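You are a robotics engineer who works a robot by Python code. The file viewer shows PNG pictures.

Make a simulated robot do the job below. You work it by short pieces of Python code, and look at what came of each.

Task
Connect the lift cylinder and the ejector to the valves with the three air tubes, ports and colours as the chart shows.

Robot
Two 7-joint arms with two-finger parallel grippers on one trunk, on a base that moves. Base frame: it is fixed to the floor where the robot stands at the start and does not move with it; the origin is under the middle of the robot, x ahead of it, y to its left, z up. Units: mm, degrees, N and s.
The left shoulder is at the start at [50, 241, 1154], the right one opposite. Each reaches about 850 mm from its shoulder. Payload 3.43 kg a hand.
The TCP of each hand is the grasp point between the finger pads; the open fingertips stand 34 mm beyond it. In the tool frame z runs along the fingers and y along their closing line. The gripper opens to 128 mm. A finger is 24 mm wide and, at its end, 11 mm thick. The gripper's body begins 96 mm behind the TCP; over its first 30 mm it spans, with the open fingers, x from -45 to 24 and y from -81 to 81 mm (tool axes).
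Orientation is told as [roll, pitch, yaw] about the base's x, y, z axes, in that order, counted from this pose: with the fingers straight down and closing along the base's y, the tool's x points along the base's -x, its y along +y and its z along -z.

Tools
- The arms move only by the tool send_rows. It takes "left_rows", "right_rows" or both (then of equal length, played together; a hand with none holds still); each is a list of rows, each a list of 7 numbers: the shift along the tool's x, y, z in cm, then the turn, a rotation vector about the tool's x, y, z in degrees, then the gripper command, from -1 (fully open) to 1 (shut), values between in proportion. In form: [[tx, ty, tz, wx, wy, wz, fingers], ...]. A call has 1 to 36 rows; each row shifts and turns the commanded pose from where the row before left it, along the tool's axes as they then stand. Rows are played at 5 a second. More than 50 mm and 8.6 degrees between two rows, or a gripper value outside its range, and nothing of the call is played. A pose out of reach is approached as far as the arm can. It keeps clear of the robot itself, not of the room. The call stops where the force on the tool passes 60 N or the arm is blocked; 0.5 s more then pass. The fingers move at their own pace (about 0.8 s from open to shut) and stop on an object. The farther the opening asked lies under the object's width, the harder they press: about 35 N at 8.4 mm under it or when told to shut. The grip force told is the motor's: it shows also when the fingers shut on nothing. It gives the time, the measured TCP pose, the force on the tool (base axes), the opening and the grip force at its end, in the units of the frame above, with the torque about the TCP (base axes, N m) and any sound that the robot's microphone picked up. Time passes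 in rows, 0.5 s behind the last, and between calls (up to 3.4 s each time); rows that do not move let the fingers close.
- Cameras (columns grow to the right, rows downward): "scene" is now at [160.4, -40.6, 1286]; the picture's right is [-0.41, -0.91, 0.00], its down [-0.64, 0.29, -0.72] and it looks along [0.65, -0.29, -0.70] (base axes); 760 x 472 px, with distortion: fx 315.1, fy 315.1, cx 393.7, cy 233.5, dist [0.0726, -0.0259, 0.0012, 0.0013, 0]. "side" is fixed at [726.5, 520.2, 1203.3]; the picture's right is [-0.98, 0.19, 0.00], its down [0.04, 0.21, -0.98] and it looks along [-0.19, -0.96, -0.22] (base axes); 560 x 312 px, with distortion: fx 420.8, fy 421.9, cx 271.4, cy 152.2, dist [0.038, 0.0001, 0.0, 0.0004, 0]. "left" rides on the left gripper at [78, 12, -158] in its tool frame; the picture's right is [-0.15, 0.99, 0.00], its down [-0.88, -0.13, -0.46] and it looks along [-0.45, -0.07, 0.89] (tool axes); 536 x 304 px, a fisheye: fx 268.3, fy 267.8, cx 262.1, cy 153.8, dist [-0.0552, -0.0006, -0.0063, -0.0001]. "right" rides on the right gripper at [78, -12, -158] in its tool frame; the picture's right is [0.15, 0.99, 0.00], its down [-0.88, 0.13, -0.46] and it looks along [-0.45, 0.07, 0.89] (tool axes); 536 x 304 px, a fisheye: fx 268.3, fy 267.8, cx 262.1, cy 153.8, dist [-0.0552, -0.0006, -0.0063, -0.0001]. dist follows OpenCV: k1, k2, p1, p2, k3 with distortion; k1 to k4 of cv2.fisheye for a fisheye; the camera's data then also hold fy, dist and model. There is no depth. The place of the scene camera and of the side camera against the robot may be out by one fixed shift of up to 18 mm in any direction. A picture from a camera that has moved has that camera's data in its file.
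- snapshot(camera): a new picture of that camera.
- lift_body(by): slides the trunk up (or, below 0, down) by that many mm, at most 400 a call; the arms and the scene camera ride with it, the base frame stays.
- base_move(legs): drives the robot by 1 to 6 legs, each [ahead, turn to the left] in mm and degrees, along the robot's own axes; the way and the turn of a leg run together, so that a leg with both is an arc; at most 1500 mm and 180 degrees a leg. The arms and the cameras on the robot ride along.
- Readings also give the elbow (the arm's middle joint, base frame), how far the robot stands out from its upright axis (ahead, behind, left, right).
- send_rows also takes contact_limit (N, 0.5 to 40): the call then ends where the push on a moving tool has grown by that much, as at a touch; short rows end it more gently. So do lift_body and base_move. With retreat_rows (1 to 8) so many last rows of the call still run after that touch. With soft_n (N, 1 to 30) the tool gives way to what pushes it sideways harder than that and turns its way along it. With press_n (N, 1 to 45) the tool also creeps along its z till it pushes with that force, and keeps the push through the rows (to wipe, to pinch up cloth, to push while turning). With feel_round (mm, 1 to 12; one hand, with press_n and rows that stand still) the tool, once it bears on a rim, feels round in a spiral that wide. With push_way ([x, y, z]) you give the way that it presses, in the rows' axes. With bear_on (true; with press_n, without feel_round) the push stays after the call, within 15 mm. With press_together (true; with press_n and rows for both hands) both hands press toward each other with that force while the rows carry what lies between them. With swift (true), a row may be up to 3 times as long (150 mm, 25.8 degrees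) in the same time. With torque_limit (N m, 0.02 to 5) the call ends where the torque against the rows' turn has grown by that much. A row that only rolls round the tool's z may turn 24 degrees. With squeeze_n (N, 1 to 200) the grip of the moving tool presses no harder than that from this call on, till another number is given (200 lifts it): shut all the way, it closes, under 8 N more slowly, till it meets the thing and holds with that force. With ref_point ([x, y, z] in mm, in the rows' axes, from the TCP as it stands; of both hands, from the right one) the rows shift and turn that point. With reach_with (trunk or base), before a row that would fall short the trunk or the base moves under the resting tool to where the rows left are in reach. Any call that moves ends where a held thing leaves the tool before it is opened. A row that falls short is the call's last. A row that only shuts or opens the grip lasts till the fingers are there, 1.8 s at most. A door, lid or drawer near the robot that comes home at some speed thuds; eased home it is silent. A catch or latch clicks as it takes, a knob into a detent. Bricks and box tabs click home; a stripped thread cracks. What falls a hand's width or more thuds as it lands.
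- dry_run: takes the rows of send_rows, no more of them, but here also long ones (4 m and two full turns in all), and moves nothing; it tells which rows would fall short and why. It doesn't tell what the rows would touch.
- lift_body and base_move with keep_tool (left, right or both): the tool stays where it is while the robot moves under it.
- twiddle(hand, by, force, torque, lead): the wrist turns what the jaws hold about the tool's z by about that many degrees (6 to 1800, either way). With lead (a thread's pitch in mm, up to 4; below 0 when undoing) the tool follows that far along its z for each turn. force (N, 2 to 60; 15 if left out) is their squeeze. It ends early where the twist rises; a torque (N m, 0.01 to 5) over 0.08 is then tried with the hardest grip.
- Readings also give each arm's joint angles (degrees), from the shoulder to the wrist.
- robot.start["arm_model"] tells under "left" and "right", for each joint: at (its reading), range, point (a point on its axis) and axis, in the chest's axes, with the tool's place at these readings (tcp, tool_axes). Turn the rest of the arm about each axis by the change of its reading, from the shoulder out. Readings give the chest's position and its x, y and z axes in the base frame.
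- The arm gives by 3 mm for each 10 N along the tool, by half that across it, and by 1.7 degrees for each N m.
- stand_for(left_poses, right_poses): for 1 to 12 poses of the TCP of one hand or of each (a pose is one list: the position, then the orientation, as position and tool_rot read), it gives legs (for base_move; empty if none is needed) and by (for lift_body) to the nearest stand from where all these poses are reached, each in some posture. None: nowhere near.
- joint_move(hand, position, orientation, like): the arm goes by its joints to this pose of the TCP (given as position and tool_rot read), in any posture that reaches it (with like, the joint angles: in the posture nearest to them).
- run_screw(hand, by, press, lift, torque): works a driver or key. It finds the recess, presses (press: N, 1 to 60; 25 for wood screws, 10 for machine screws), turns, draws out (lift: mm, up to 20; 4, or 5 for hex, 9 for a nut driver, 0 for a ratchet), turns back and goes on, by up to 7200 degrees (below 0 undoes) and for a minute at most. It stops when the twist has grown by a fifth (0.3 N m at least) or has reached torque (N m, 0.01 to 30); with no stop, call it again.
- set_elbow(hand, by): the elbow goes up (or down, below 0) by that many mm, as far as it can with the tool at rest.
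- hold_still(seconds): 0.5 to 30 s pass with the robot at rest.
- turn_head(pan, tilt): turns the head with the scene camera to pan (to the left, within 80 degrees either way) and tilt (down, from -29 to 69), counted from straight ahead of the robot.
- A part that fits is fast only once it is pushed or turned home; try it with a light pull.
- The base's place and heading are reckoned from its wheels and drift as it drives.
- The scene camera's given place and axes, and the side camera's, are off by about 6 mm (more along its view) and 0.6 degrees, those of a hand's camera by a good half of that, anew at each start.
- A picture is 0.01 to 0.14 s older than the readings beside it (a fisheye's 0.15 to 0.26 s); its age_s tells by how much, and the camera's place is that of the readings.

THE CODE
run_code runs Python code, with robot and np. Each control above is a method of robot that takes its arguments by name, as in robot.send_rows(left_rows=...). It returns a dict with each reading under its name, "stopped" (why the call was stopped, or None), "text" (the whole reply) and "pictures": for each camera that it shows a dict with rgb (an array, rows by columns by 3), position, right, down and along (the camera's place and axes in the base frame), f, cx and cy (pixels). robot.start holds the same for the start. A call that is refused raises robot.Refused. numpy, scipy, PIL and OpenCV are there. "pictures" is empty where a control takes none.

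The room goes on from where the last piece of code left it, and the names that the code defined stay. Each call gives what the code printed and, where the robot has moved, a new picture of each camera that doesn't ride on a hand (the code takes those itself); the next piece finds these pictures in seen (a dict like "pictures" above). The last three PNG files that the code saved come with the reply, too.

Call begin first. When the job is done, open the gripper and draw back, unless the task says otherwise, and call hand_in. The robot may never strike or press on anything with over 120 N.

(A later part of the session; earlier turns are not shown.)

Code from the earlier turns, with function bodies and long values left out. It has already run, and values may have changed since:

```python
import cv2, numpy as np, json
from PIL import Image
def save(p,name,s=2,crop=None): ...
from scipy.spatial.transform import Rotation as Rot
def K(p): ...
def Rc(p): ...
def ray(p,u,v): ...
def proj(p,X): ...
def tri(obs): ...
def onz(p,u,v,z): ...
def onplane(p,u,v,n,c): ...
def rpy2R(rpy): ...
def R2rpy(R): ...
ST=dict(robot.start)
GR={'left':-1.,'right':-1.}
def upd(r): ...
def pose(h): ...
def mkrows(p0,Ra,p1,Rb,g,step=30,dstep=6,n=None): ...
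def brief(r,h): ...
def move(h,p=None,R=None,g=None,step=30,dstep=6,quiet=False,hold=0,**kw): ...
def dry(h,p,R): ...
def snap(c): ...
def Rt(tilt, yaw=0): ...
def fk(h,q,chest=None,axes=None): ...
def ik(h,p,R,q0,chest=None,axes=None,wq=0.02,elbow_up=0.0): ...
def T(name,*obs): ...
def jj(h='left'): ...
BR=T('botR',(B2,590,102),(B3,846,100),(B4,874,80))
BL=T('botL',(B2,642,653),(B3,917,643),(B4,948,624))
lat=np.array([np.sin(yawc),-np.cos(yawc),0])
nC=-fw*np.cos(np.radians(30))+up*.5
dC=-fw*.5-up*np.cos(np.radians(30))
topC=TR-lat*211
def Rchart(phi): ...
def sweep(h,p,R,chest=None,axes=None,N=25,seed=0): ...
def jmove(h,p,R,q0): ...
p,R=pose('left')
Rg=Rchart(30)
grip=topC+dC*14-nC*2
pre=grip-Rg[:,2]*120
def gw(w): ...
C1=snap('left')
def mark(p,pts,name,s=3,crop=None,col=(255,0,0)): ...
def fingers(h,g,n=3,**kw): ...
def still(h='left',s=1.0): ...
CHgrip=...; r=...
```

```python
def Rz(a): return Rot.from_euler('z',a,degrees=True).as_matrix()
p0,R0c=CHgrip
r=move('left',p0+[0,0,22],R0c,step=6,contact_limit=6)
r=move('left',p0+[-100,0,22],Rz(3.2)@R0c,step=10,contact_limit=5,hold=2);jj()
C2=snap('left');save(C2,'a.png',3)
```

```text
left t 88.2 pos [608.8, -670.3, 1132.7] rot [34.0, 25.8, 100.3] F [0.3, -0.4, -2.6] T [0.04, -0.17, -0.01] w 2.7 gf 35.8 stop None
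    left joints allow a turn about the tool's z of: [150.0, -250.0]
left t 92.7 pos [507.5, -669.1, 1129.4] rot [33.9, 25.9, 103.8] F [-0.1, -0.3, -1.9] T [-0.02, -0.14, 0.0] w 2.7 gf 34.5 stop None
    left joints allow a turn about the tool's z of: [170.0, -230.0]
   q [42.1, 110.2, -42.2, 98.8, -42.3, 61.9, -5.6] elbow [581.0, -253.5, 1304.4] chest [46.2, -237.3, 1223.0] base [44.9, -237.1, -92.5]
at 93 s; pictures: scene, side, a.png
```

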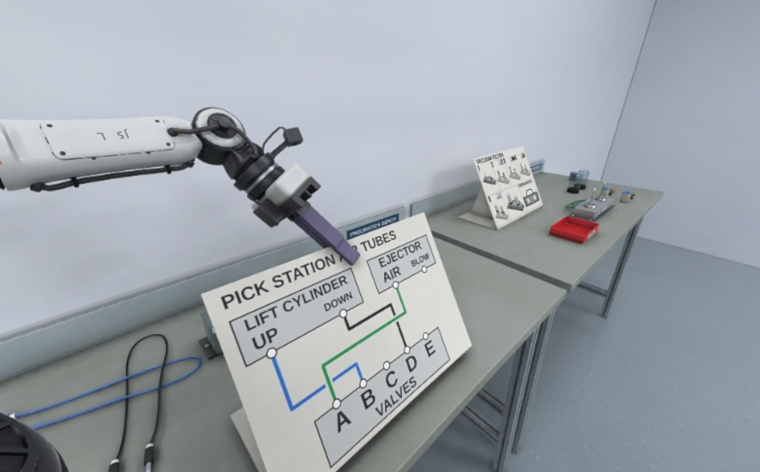

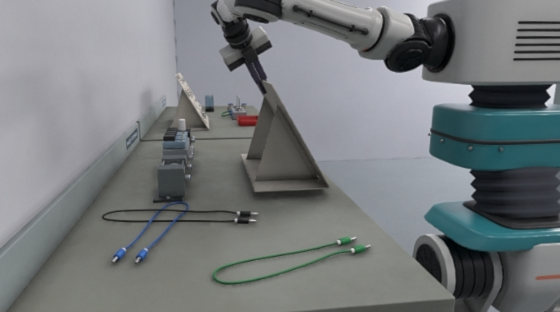

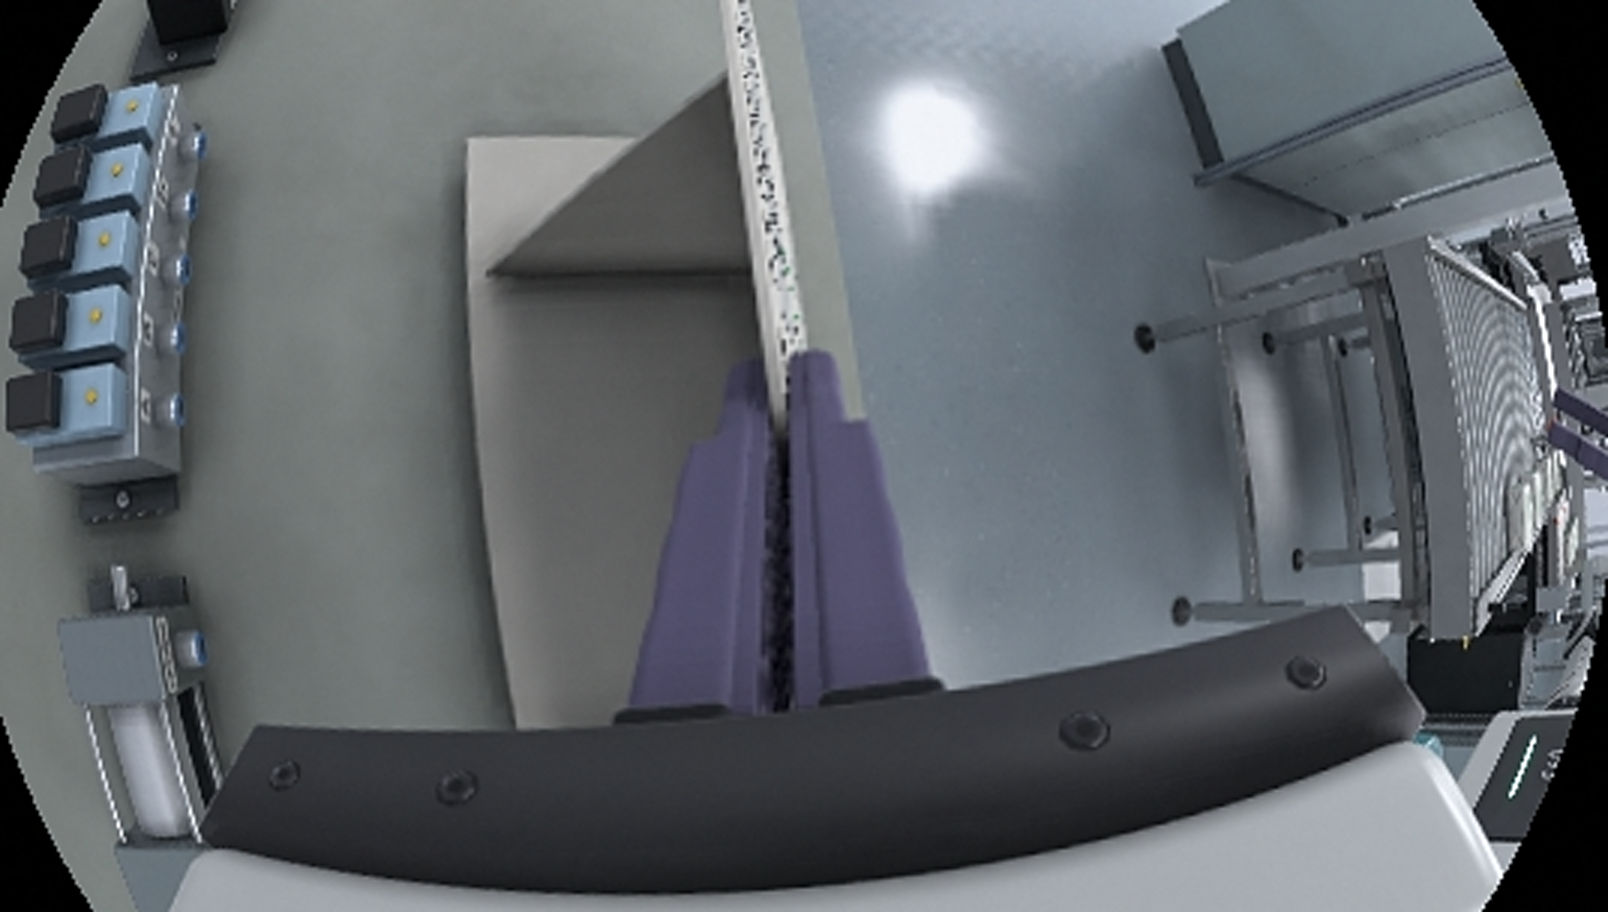

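```python
r=upd(robot.base_move(legs=[[400,0]],contact_limit=8));brief(r,'left');jj()
C3=snap('left');save(C3,'a.png',3)
for uv in [(800,20),(850,340)]: print(onz(C2,uv[0]/3,uv[1]/3,858))
```

```text
left t 101.2 pos [488.7, -1062.5, 1129.3] rot [33.9, 25.9, 103.4] F [0.5, -0.4, -3.1] T [0.02, -0.14, 0.0] w 2.7 gf 34.6 stop None
   q [42.1, 110.2, -42.2, 98.7, -42.2, 62.0, -5.6] elbow [565.8, -651.0, 1302.0] chest [29.4, -627.0, 1222.9] base [27.0, -626.1, -92.3]
[  299.2 -1003.5   858. ]
[ 312.1 -750.1  858. ]
at 101 s; pictures: scene, side, a.png
```

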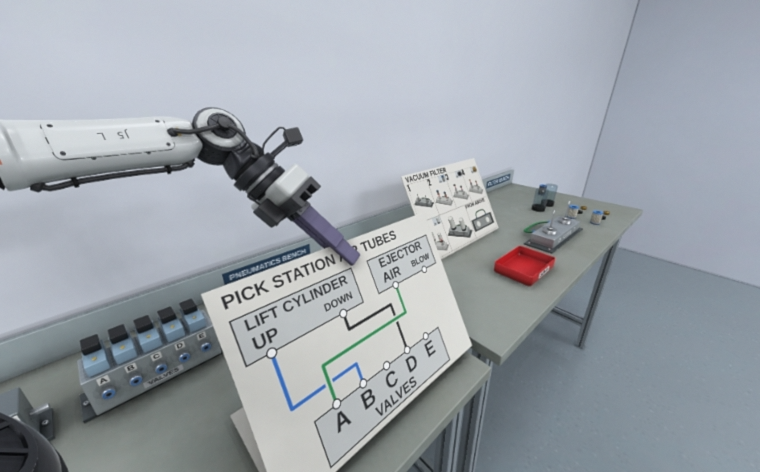

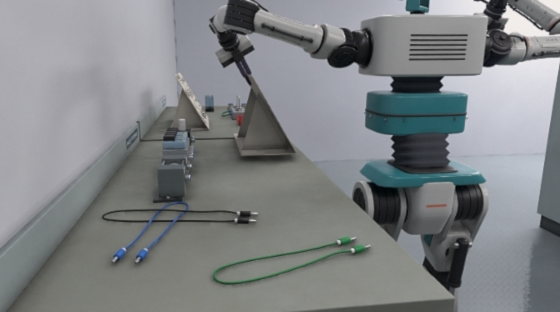

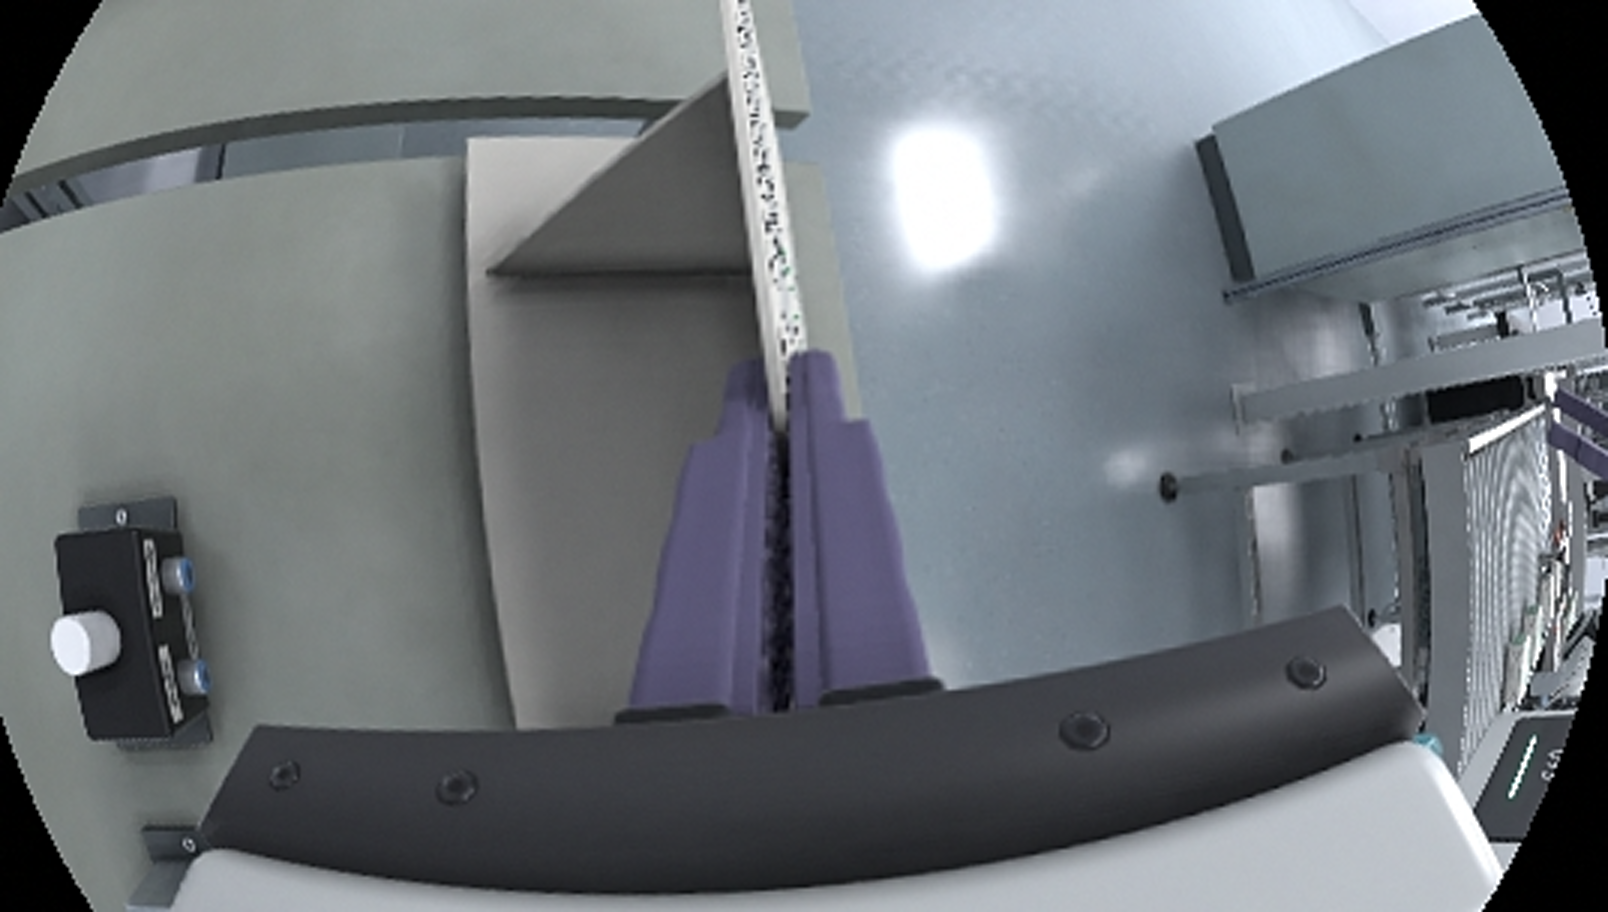

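```python
p,R=pose('left')
r=move('left',p+[-20,22,0],R,step=10,contact_limit=5)
p,R=pose('left')
r=move('left',[p[0],p[1],p0[2]+3],R,step=5,contact_limit=4,hold=2)
p,R=pose('left')
r=move('left',[p[0],p[1],p0[2]-0.5],R,step=1.5,contact_limit=4,hold=3)
PARK=pose('left');PARKbase=list(ST['robot x, y, heading'])
```

```text
left t 102.8 pos [469.6, -1039.6, 1129.0] rot [33.9, 25.9, 103.4] F [0.7, -0.8, -3.0] T [0.03, -0.19, 0.01] w 2.7 gf 34.4 stop None
    left joints allow a turn about the tool's z of: [180.0, -230.0]
left t 104.1 pos [470.6, -1039.5, 1110.6] rot [33.9, 25.9, 103.4] F [-0.3, -0.4, -2.3] T [0.03, -0.16, 0.0] w 2.7 gf 35.3 stop None
    left joints allow a turn about the tool's z of: [170.0, -230.0]
left t 105.3 pos [469.4, -1040.8, 1107.9] rot [33.9, 25.9, 103.4] F [-0.2, -0.5, -3.2] T [0.03, -0.15, 0.0] w 2.7 gf 34.8 stop None
    left joints allow a turn about the tool's z of: [170.0, -230.0]
at 105 s; pictures: scene, side
```

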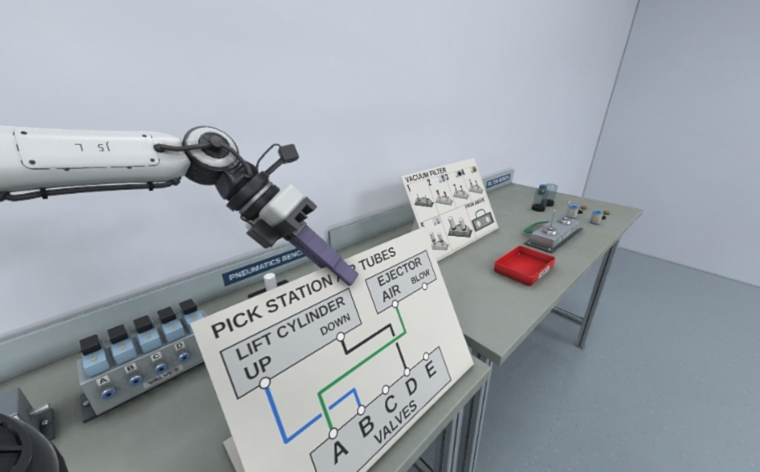

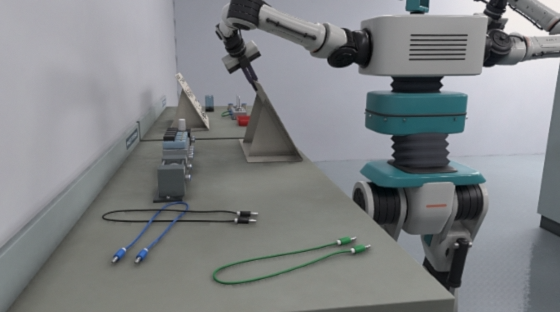

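```python
def rel(h,d,n=1,hold=2,g=None,quiet=False,**kw):
    # shift by d (base axes), relative to the commanded pose
    p,R=pose(h)
    if g is not None: GR[h]=g
    t=R.T@np.array(d,float)/10/n
    rows=[[*map(float,t),0,0,0,float(GR[h])]]*n+[[0,0,0,0,0,0,float(GR[h])]]*hold
    r=upd(robot.send_rows(**{h+'_rows':rows},**kw))
    if not quiet or r['stopped']: print('  ',r[h+'_position'],r[h+'_tool_rot'],'F',r[h+'_force'],'T',r[h+'_ft_torque'],'w',r[h+'_grip_width'],r['stopped'] or '',[l for l in r['text'].split('\n') if 'sound' in l or 'hear' in l or 'click' in l])
    return r
for i in range(6):
    r=rel('left',[0,0,-1],hold=4)
    if r['left_force'][2]>-0.3: break
print(r['text'])
```

```text
[469.0, -1040.5, 1107.7] [33.9, 25.9, 103.4] F [-0.6, -0.1, -1.8] T [-0.01, -0.21, -0.05] w 2.7  []
   [468.2, -1038.0, 1107.9] [33.9, 26.1, 103.4] F [0.0, 0.3, -0.1] T [0.0, -0.17, -0.02] w 2.7  []
t: 107.5
left_position: [468.2, -1038.0, 1107.9]
left_tool_rot: [33.9, 26.1, 103.4]
left_force: [0.0, 0.3, -0.1]
left_mean force: [-0.02, 0.21, -0.3]
left_ft_torque: [0.0, -0.17, -0.02]
left_grip_width: 2.7
left_gripper_force: 34.9
left_joint angles: [45.1, 115.1, -50.1, 107.0, -39.9, 55.2, -7.5]
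left_elbow: [557.7, -626.0, 1315.2]
right_position: [-368.4, -966.3, 1219.0]
right_tool_rot: [0.2, 29.6, 100.2]
right_force: [0.3, -0.2, 0.1]
right_mean force: [-0.14, -0.17, -0.09]
right_ft_torque: [-0.04, 0.03, 0.01]
right_grip_width: 128.1
right_gripper_force: 0.1
right_joint angles: [146.9, 91.0, -100.6, 123.6, -75.5, 101.0, 23.9]
right_elbow: [-526.5, -662.5, 1233.2]
left joints allow a turn about the tool's z of: [170.0, -230.0]
trunk travel left (down, up): [-395.0, 6.0]
robot x, y, heading: [27.0, -626.1, -92.3]
stands out: [419.0, 280.0, 617.0, 613.0]
chest position: [29.1, -627.2, 1223.0]
chest axes: [[-0.0454, -0.999, 0.0], [0.999, -0.0454, 0.0001], [-0.0001, 0.0, 1.0]]
head pan, tilt: [45.1, 25.0]
at 108 s; pictures: scene, side
```

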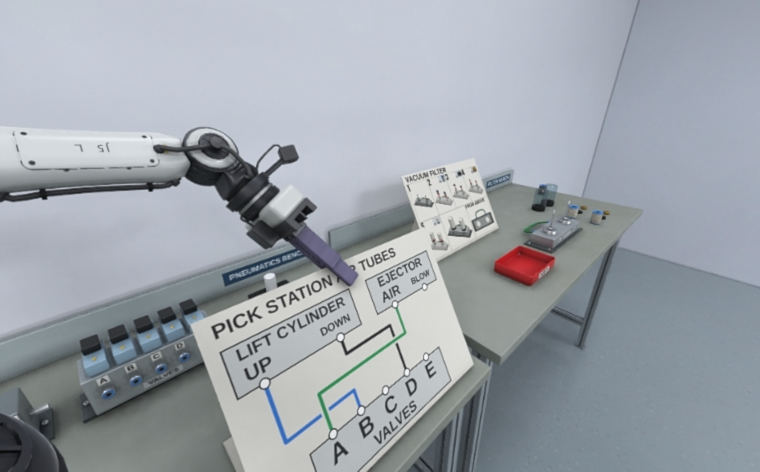

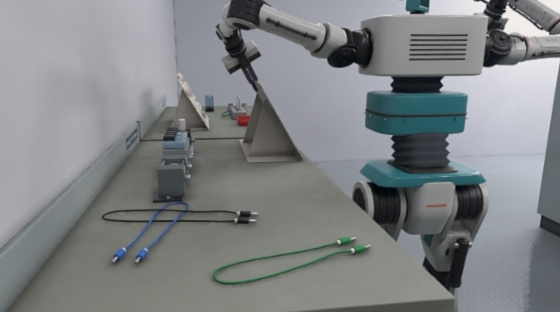

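```python
PARK=pose('left')
fingers('left',gw(40))
p,R=pose('left')
r=move('left',p-R[:,2]*100,R,step=20);jj()
r=move('left',[640,-930,1190],Rt(10,-92));jj()
r=move('left',[670,-900,1100],rpy2R([0,0,45]),g=gw(128));jj()
save(snap('left'),'a.png',3)
```

```text
left t 109.3 pos [469.2, -1040.8, 1107.3] rot [33.9, 26.1, 103.4] F [0.4, 0.0, -0.4] T [0.01, -0.02, 0.03] w 39.4 gf 0.1 stop None
    left joints allow a turn about the tool's z of: [170.0, -230.0]
left t 111.0 pos [516.9, -991.9, 1181.4] rot [33.9, 26.1, 103.4] F [-0.5, 0.7, 0.6] T [0.02, -0.01, -0.04] w 39.4 gf 0.0 stop None
    left joints allow a turn about the tool's z of: [170.0, -220.0]
   q [50.3, 122.7, -47.9, 99.2, -33.1, 70.9, -12.3] elbow [539.4, -589.5, 1333.6] chest [29.2, -627.3, 1222.9] base [27.0, -626.1, -92.3]
left t 112.9 pos [639.4, -928.4, 1191.0] rot [0.1, 9.4, 87.9] F [-0.1, -0.6, -0.5] T [0.01, 0.0, 0.01] w 39.4 gf 0.1 stop None
    left joints allow a turn about the tool's z of: [160.0, -210.0]
   q [31.7, 128.3, -34.4, 87.2, -54.6, 86.0, -22.4] elbow [522.1, -616.6, 1387.5] chest [29.2, -627.3, 1222.9] base [27.0, -626.1, -92.3]
left t 114.9 pos [669.1, -903.4, 1098.2] rot [-0.1, 0.3, 44.7] F [-0.1, -1.0, 0.2] T [0.02, 0.01, 0.01] w 128.1 gf 0.1 stop None
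    left joints allow a turn about the tool's z of: [110.0, -270.0]
   q [36.6, 120.0, -45.7, 87.5, -65.9, 86.1, -66.0] elbow [546.8, -625.8, 1346.4] chest [29.2, -627.4, 1222.9] base [27.0, -626.2, -92.3]
at 115 s; pictures: scene, side, a.png
```

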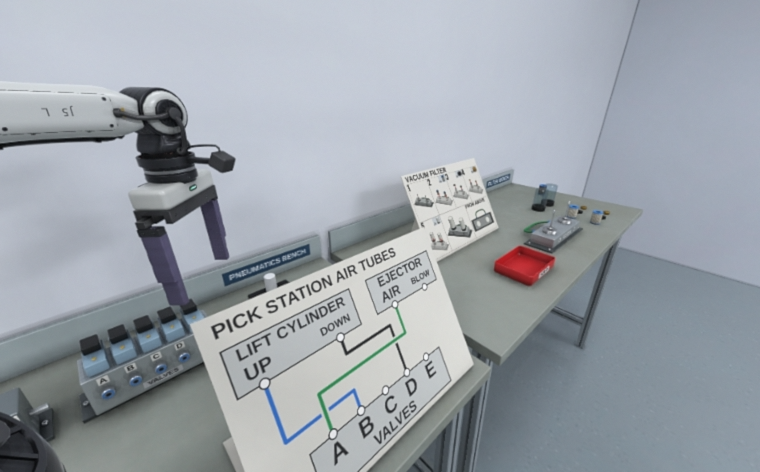

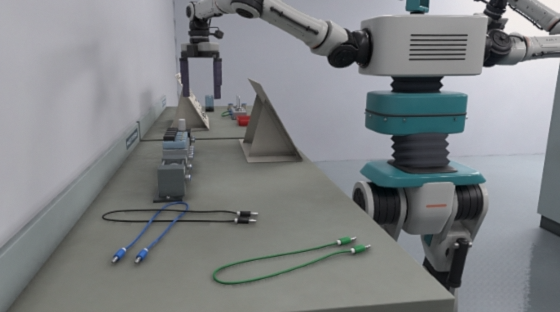

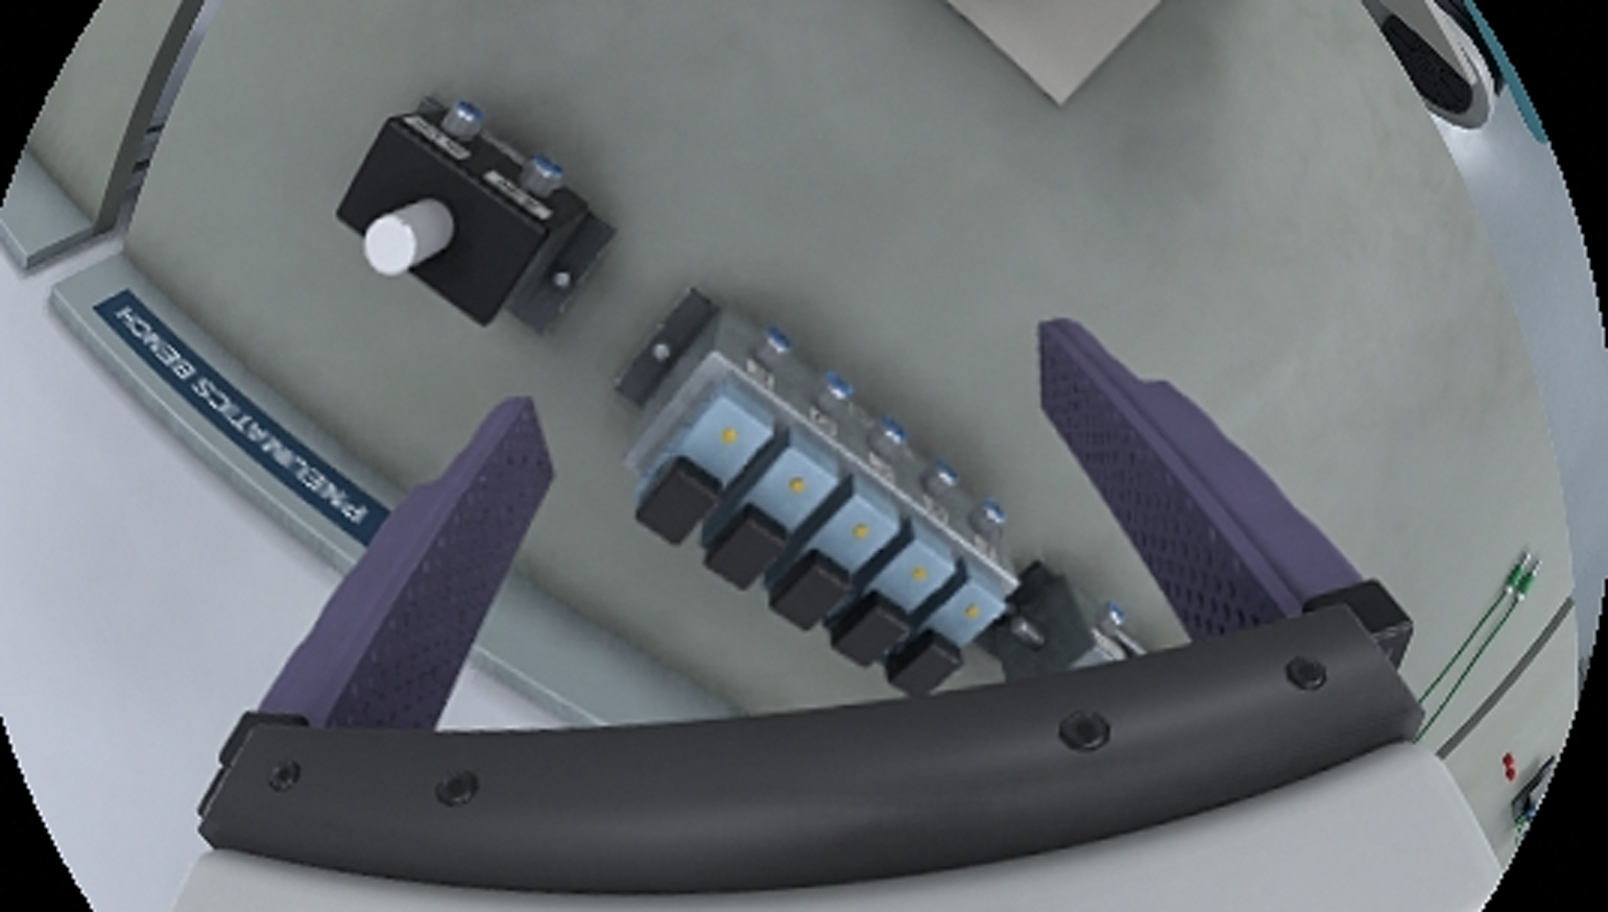

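```python
RI=rpy2R([0,0,-2.4])
def shot(h='left'):
    p=snap(h);p['tcp'],p['R']=pose(h);return p
V=[]
r=move('left',[645,-930,1060],RI,quiet=True)
for pos in [(645,-1020,960),(650,-860,955),(655,-770,955)]:
    r=move('left',pos,RI,hold=1);jj();V.append(shot())
def rot180(p,name,s=3,crop=None):
    im=p['rgb']
    if crop: im=im[crop[1]:crop[3],crop[0]:crop[2]]
    Image.fromarray(cv2.resize(im[::-1,::-1],None,fx=s,fy=s,interpolation=cv2.INTER_CUBIC)).save(name)
for v,nm in zip(V,'abc'): save(v,nm+'.png',3)
```

```text
left t 118.5 pos [645.2, -1021.5, 962.2] rot [-0.1, 0.3, -2.2] F [0.6, 0.4, -0.3] T [-0.03, 0.01, -0.02] w 128.1 gf 0.1 stop None
    left joints allow a turn about the tool's z of: [70.0, -270.0]
   q [33.3, 87.4, -35.2, 75.9, -91.3, 87.6, -102.3] elbow [575.1, -729.9, 1212.2] chest [29.0, -626.9, 1223.0] base [27.0, -626.1, -92.3]
left t 120.1 pos [650.3, -859.6, 954.0] rot [0.0, -0.3, -2.8] F [-0.6, -0.4, -0.1] T [0.03, 0.01, 0.0] w 128.1 gf 0.0 stop None
    left joints allow a turn about the tool's z of: [60.0, -360.0]
   q [34.2, 121.3, -70.1, 101.0, -67.0, 56.6, -112.3] elbow [545.5, -621.5, 1345.5] chest [29.2, -627.4, 1222.4] base [27.0, -626.1, -92.3]
left t 121.3 pos [655.3, -770.4, 955.1] rot [-0.2, 0.1, -2.3] F [0.3, 0.4, 0.5] T [0.02, 0.02, 0.0] w 128.1 gf 0.1 stop None
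    left joints allow a turn about the tool's z of: [50.0, -360.0]
   q [40.3, 132.4, -85.1, 106.3, -62.8, 50.9, -124.1] elbow [513.2, -573.6, 1375.1] chest [29.6, -628.3, 1221.6] base [27.0, -626.2, -92.3]
at 121 s; pictures: scene, side, a.png, b.png, c.png
```

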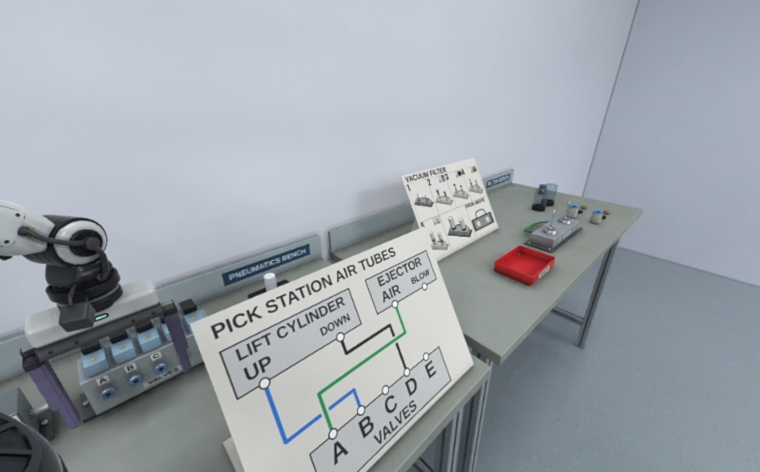

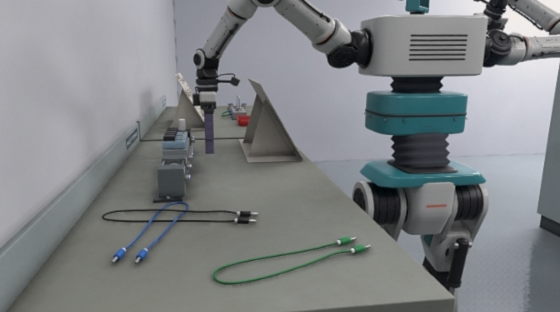

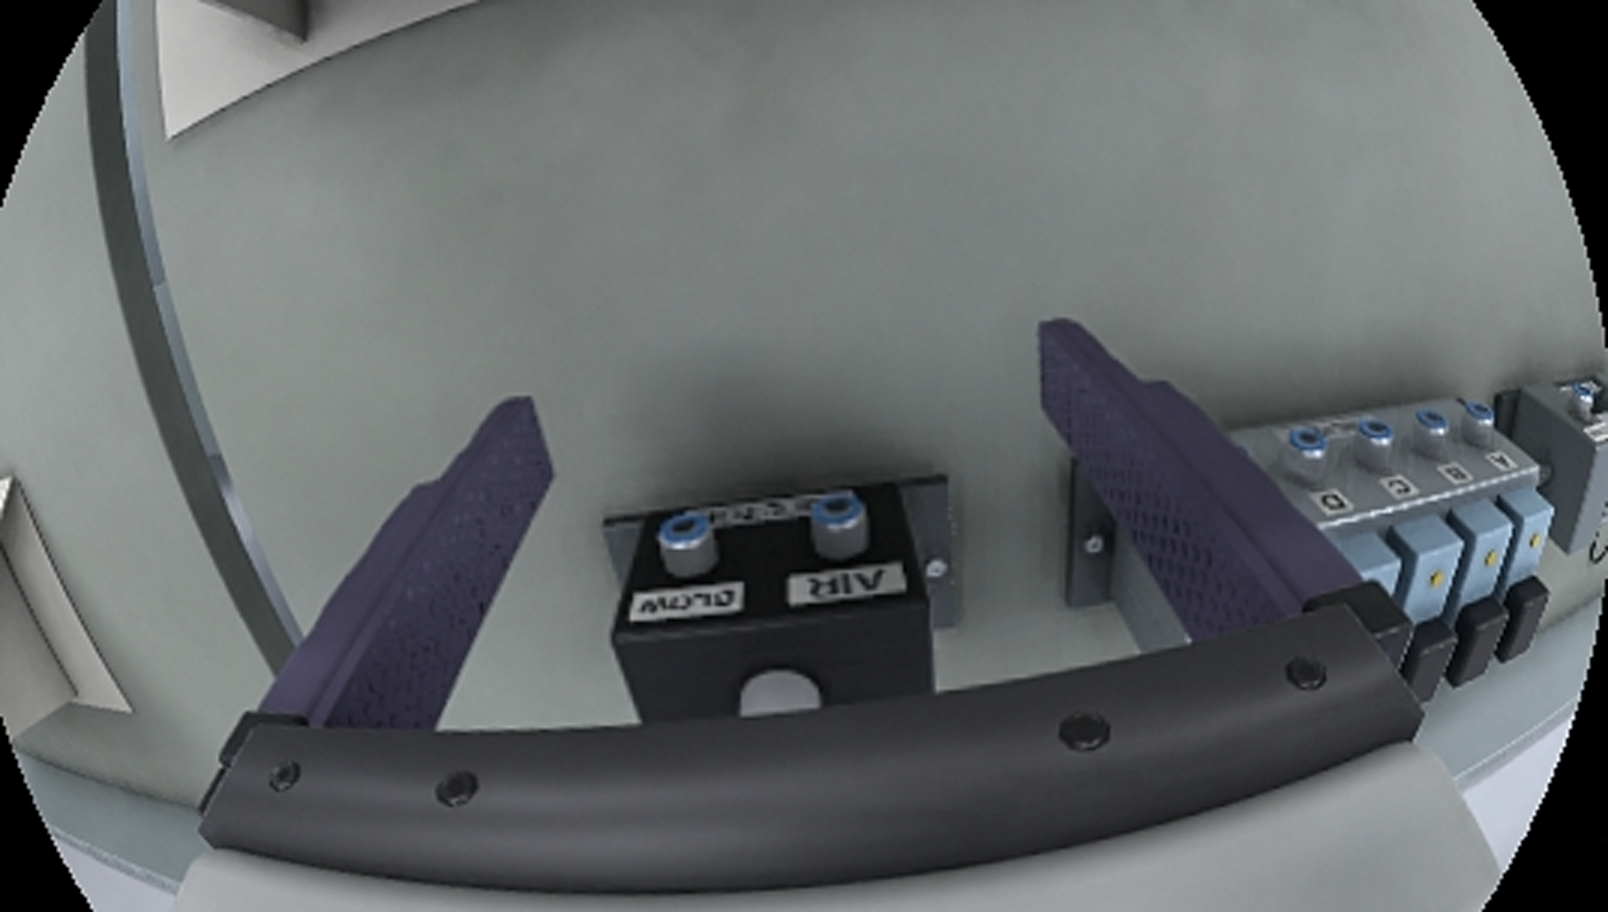

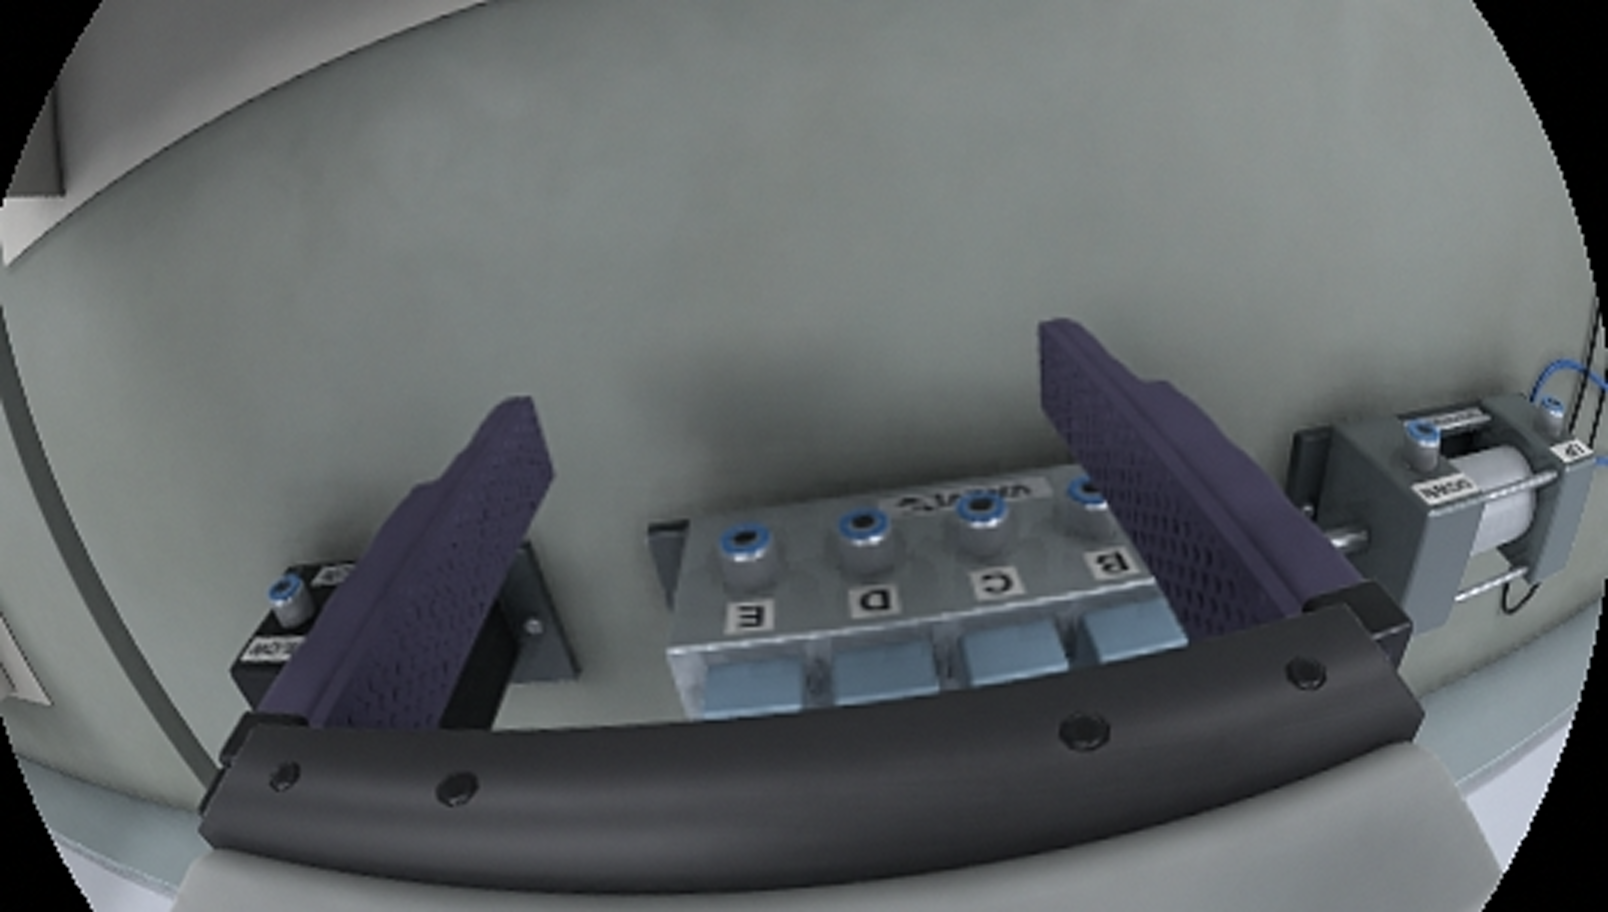

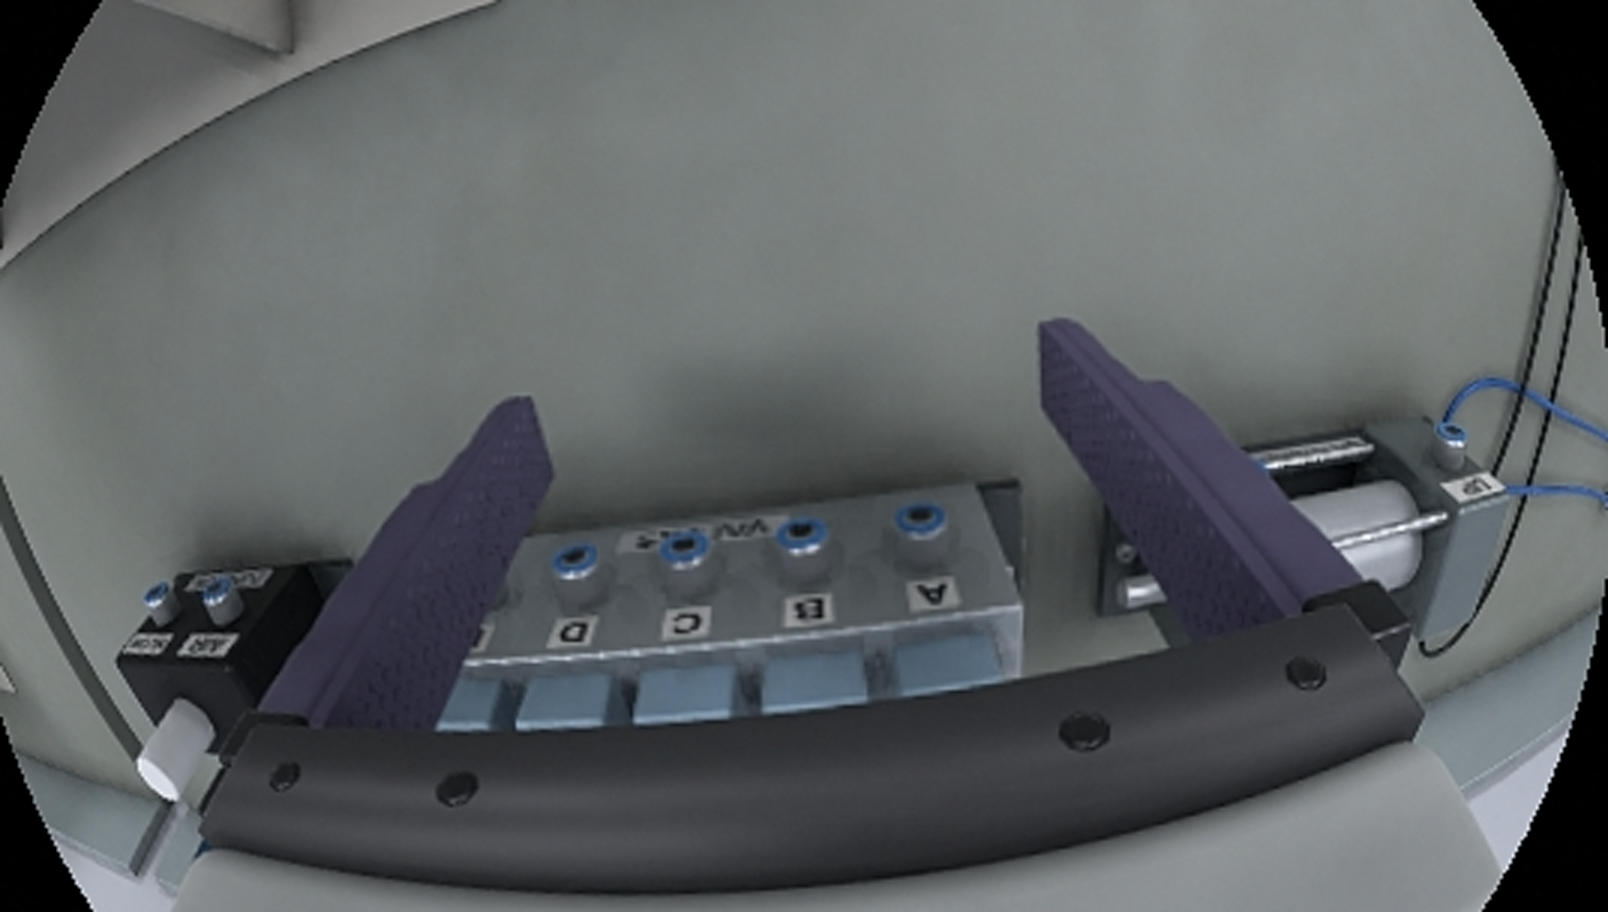

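```python
for pos in [(660,-640,955),(665,-540,955)]:
    r=move('left',pos,RI,hold=1);jj();V.append(shot())
save(V[2],'a.png',10,(180,150,330,215))
save(V[3],'b.png',3);save(V[4],'c.png',3)
```

```text
left t 122.8 pos [660.3, -637.9, 955.1] rot [-0.2, 0.1, -2.3] F [0.3, -0.2, -0.2] T [0.01, 0.02, -0.03] w 128.1 gf 0.1 stop None
    left joints allow a turn about the tool's z of: [30.0, -360.0]
   q [49.9, 146.0, -102.7, 106.2, -60.8, 49.7, -144.4] elbow [467.7, -505.6, 1375.4] chest [29.5, -628.1, 1221.6] base [27.0, -626.2, -92.3]
left t 124.1 pos [662.8, -549.9, 954.3] rot [0.2, 0.2, -2.2] F [-0.2, 0.4, 0.0] T [0.0, 0.01, -0.01] w 128.1 gf 0.0 stop None
    left hand out of reach, approached as far as the arm can: row 4 (row 4: joint 2, 7 at its end (1 is at the shoulder); short by 10.0 mm and 0.0 degrees) | left joints allow a turn about the tool's z of: [0.0, -360.0]
   q [39.6, 146.7, -116.1, 100.6, -37.5, 40.1, -172.7] elbow [459.1, -531.9, 1408.3] chest [28.9, -627.5, 1223.8] base [27.0, -626.1, -92.3]
at 124 s; pictures: scene, side, a.png, b.png, c.png
```

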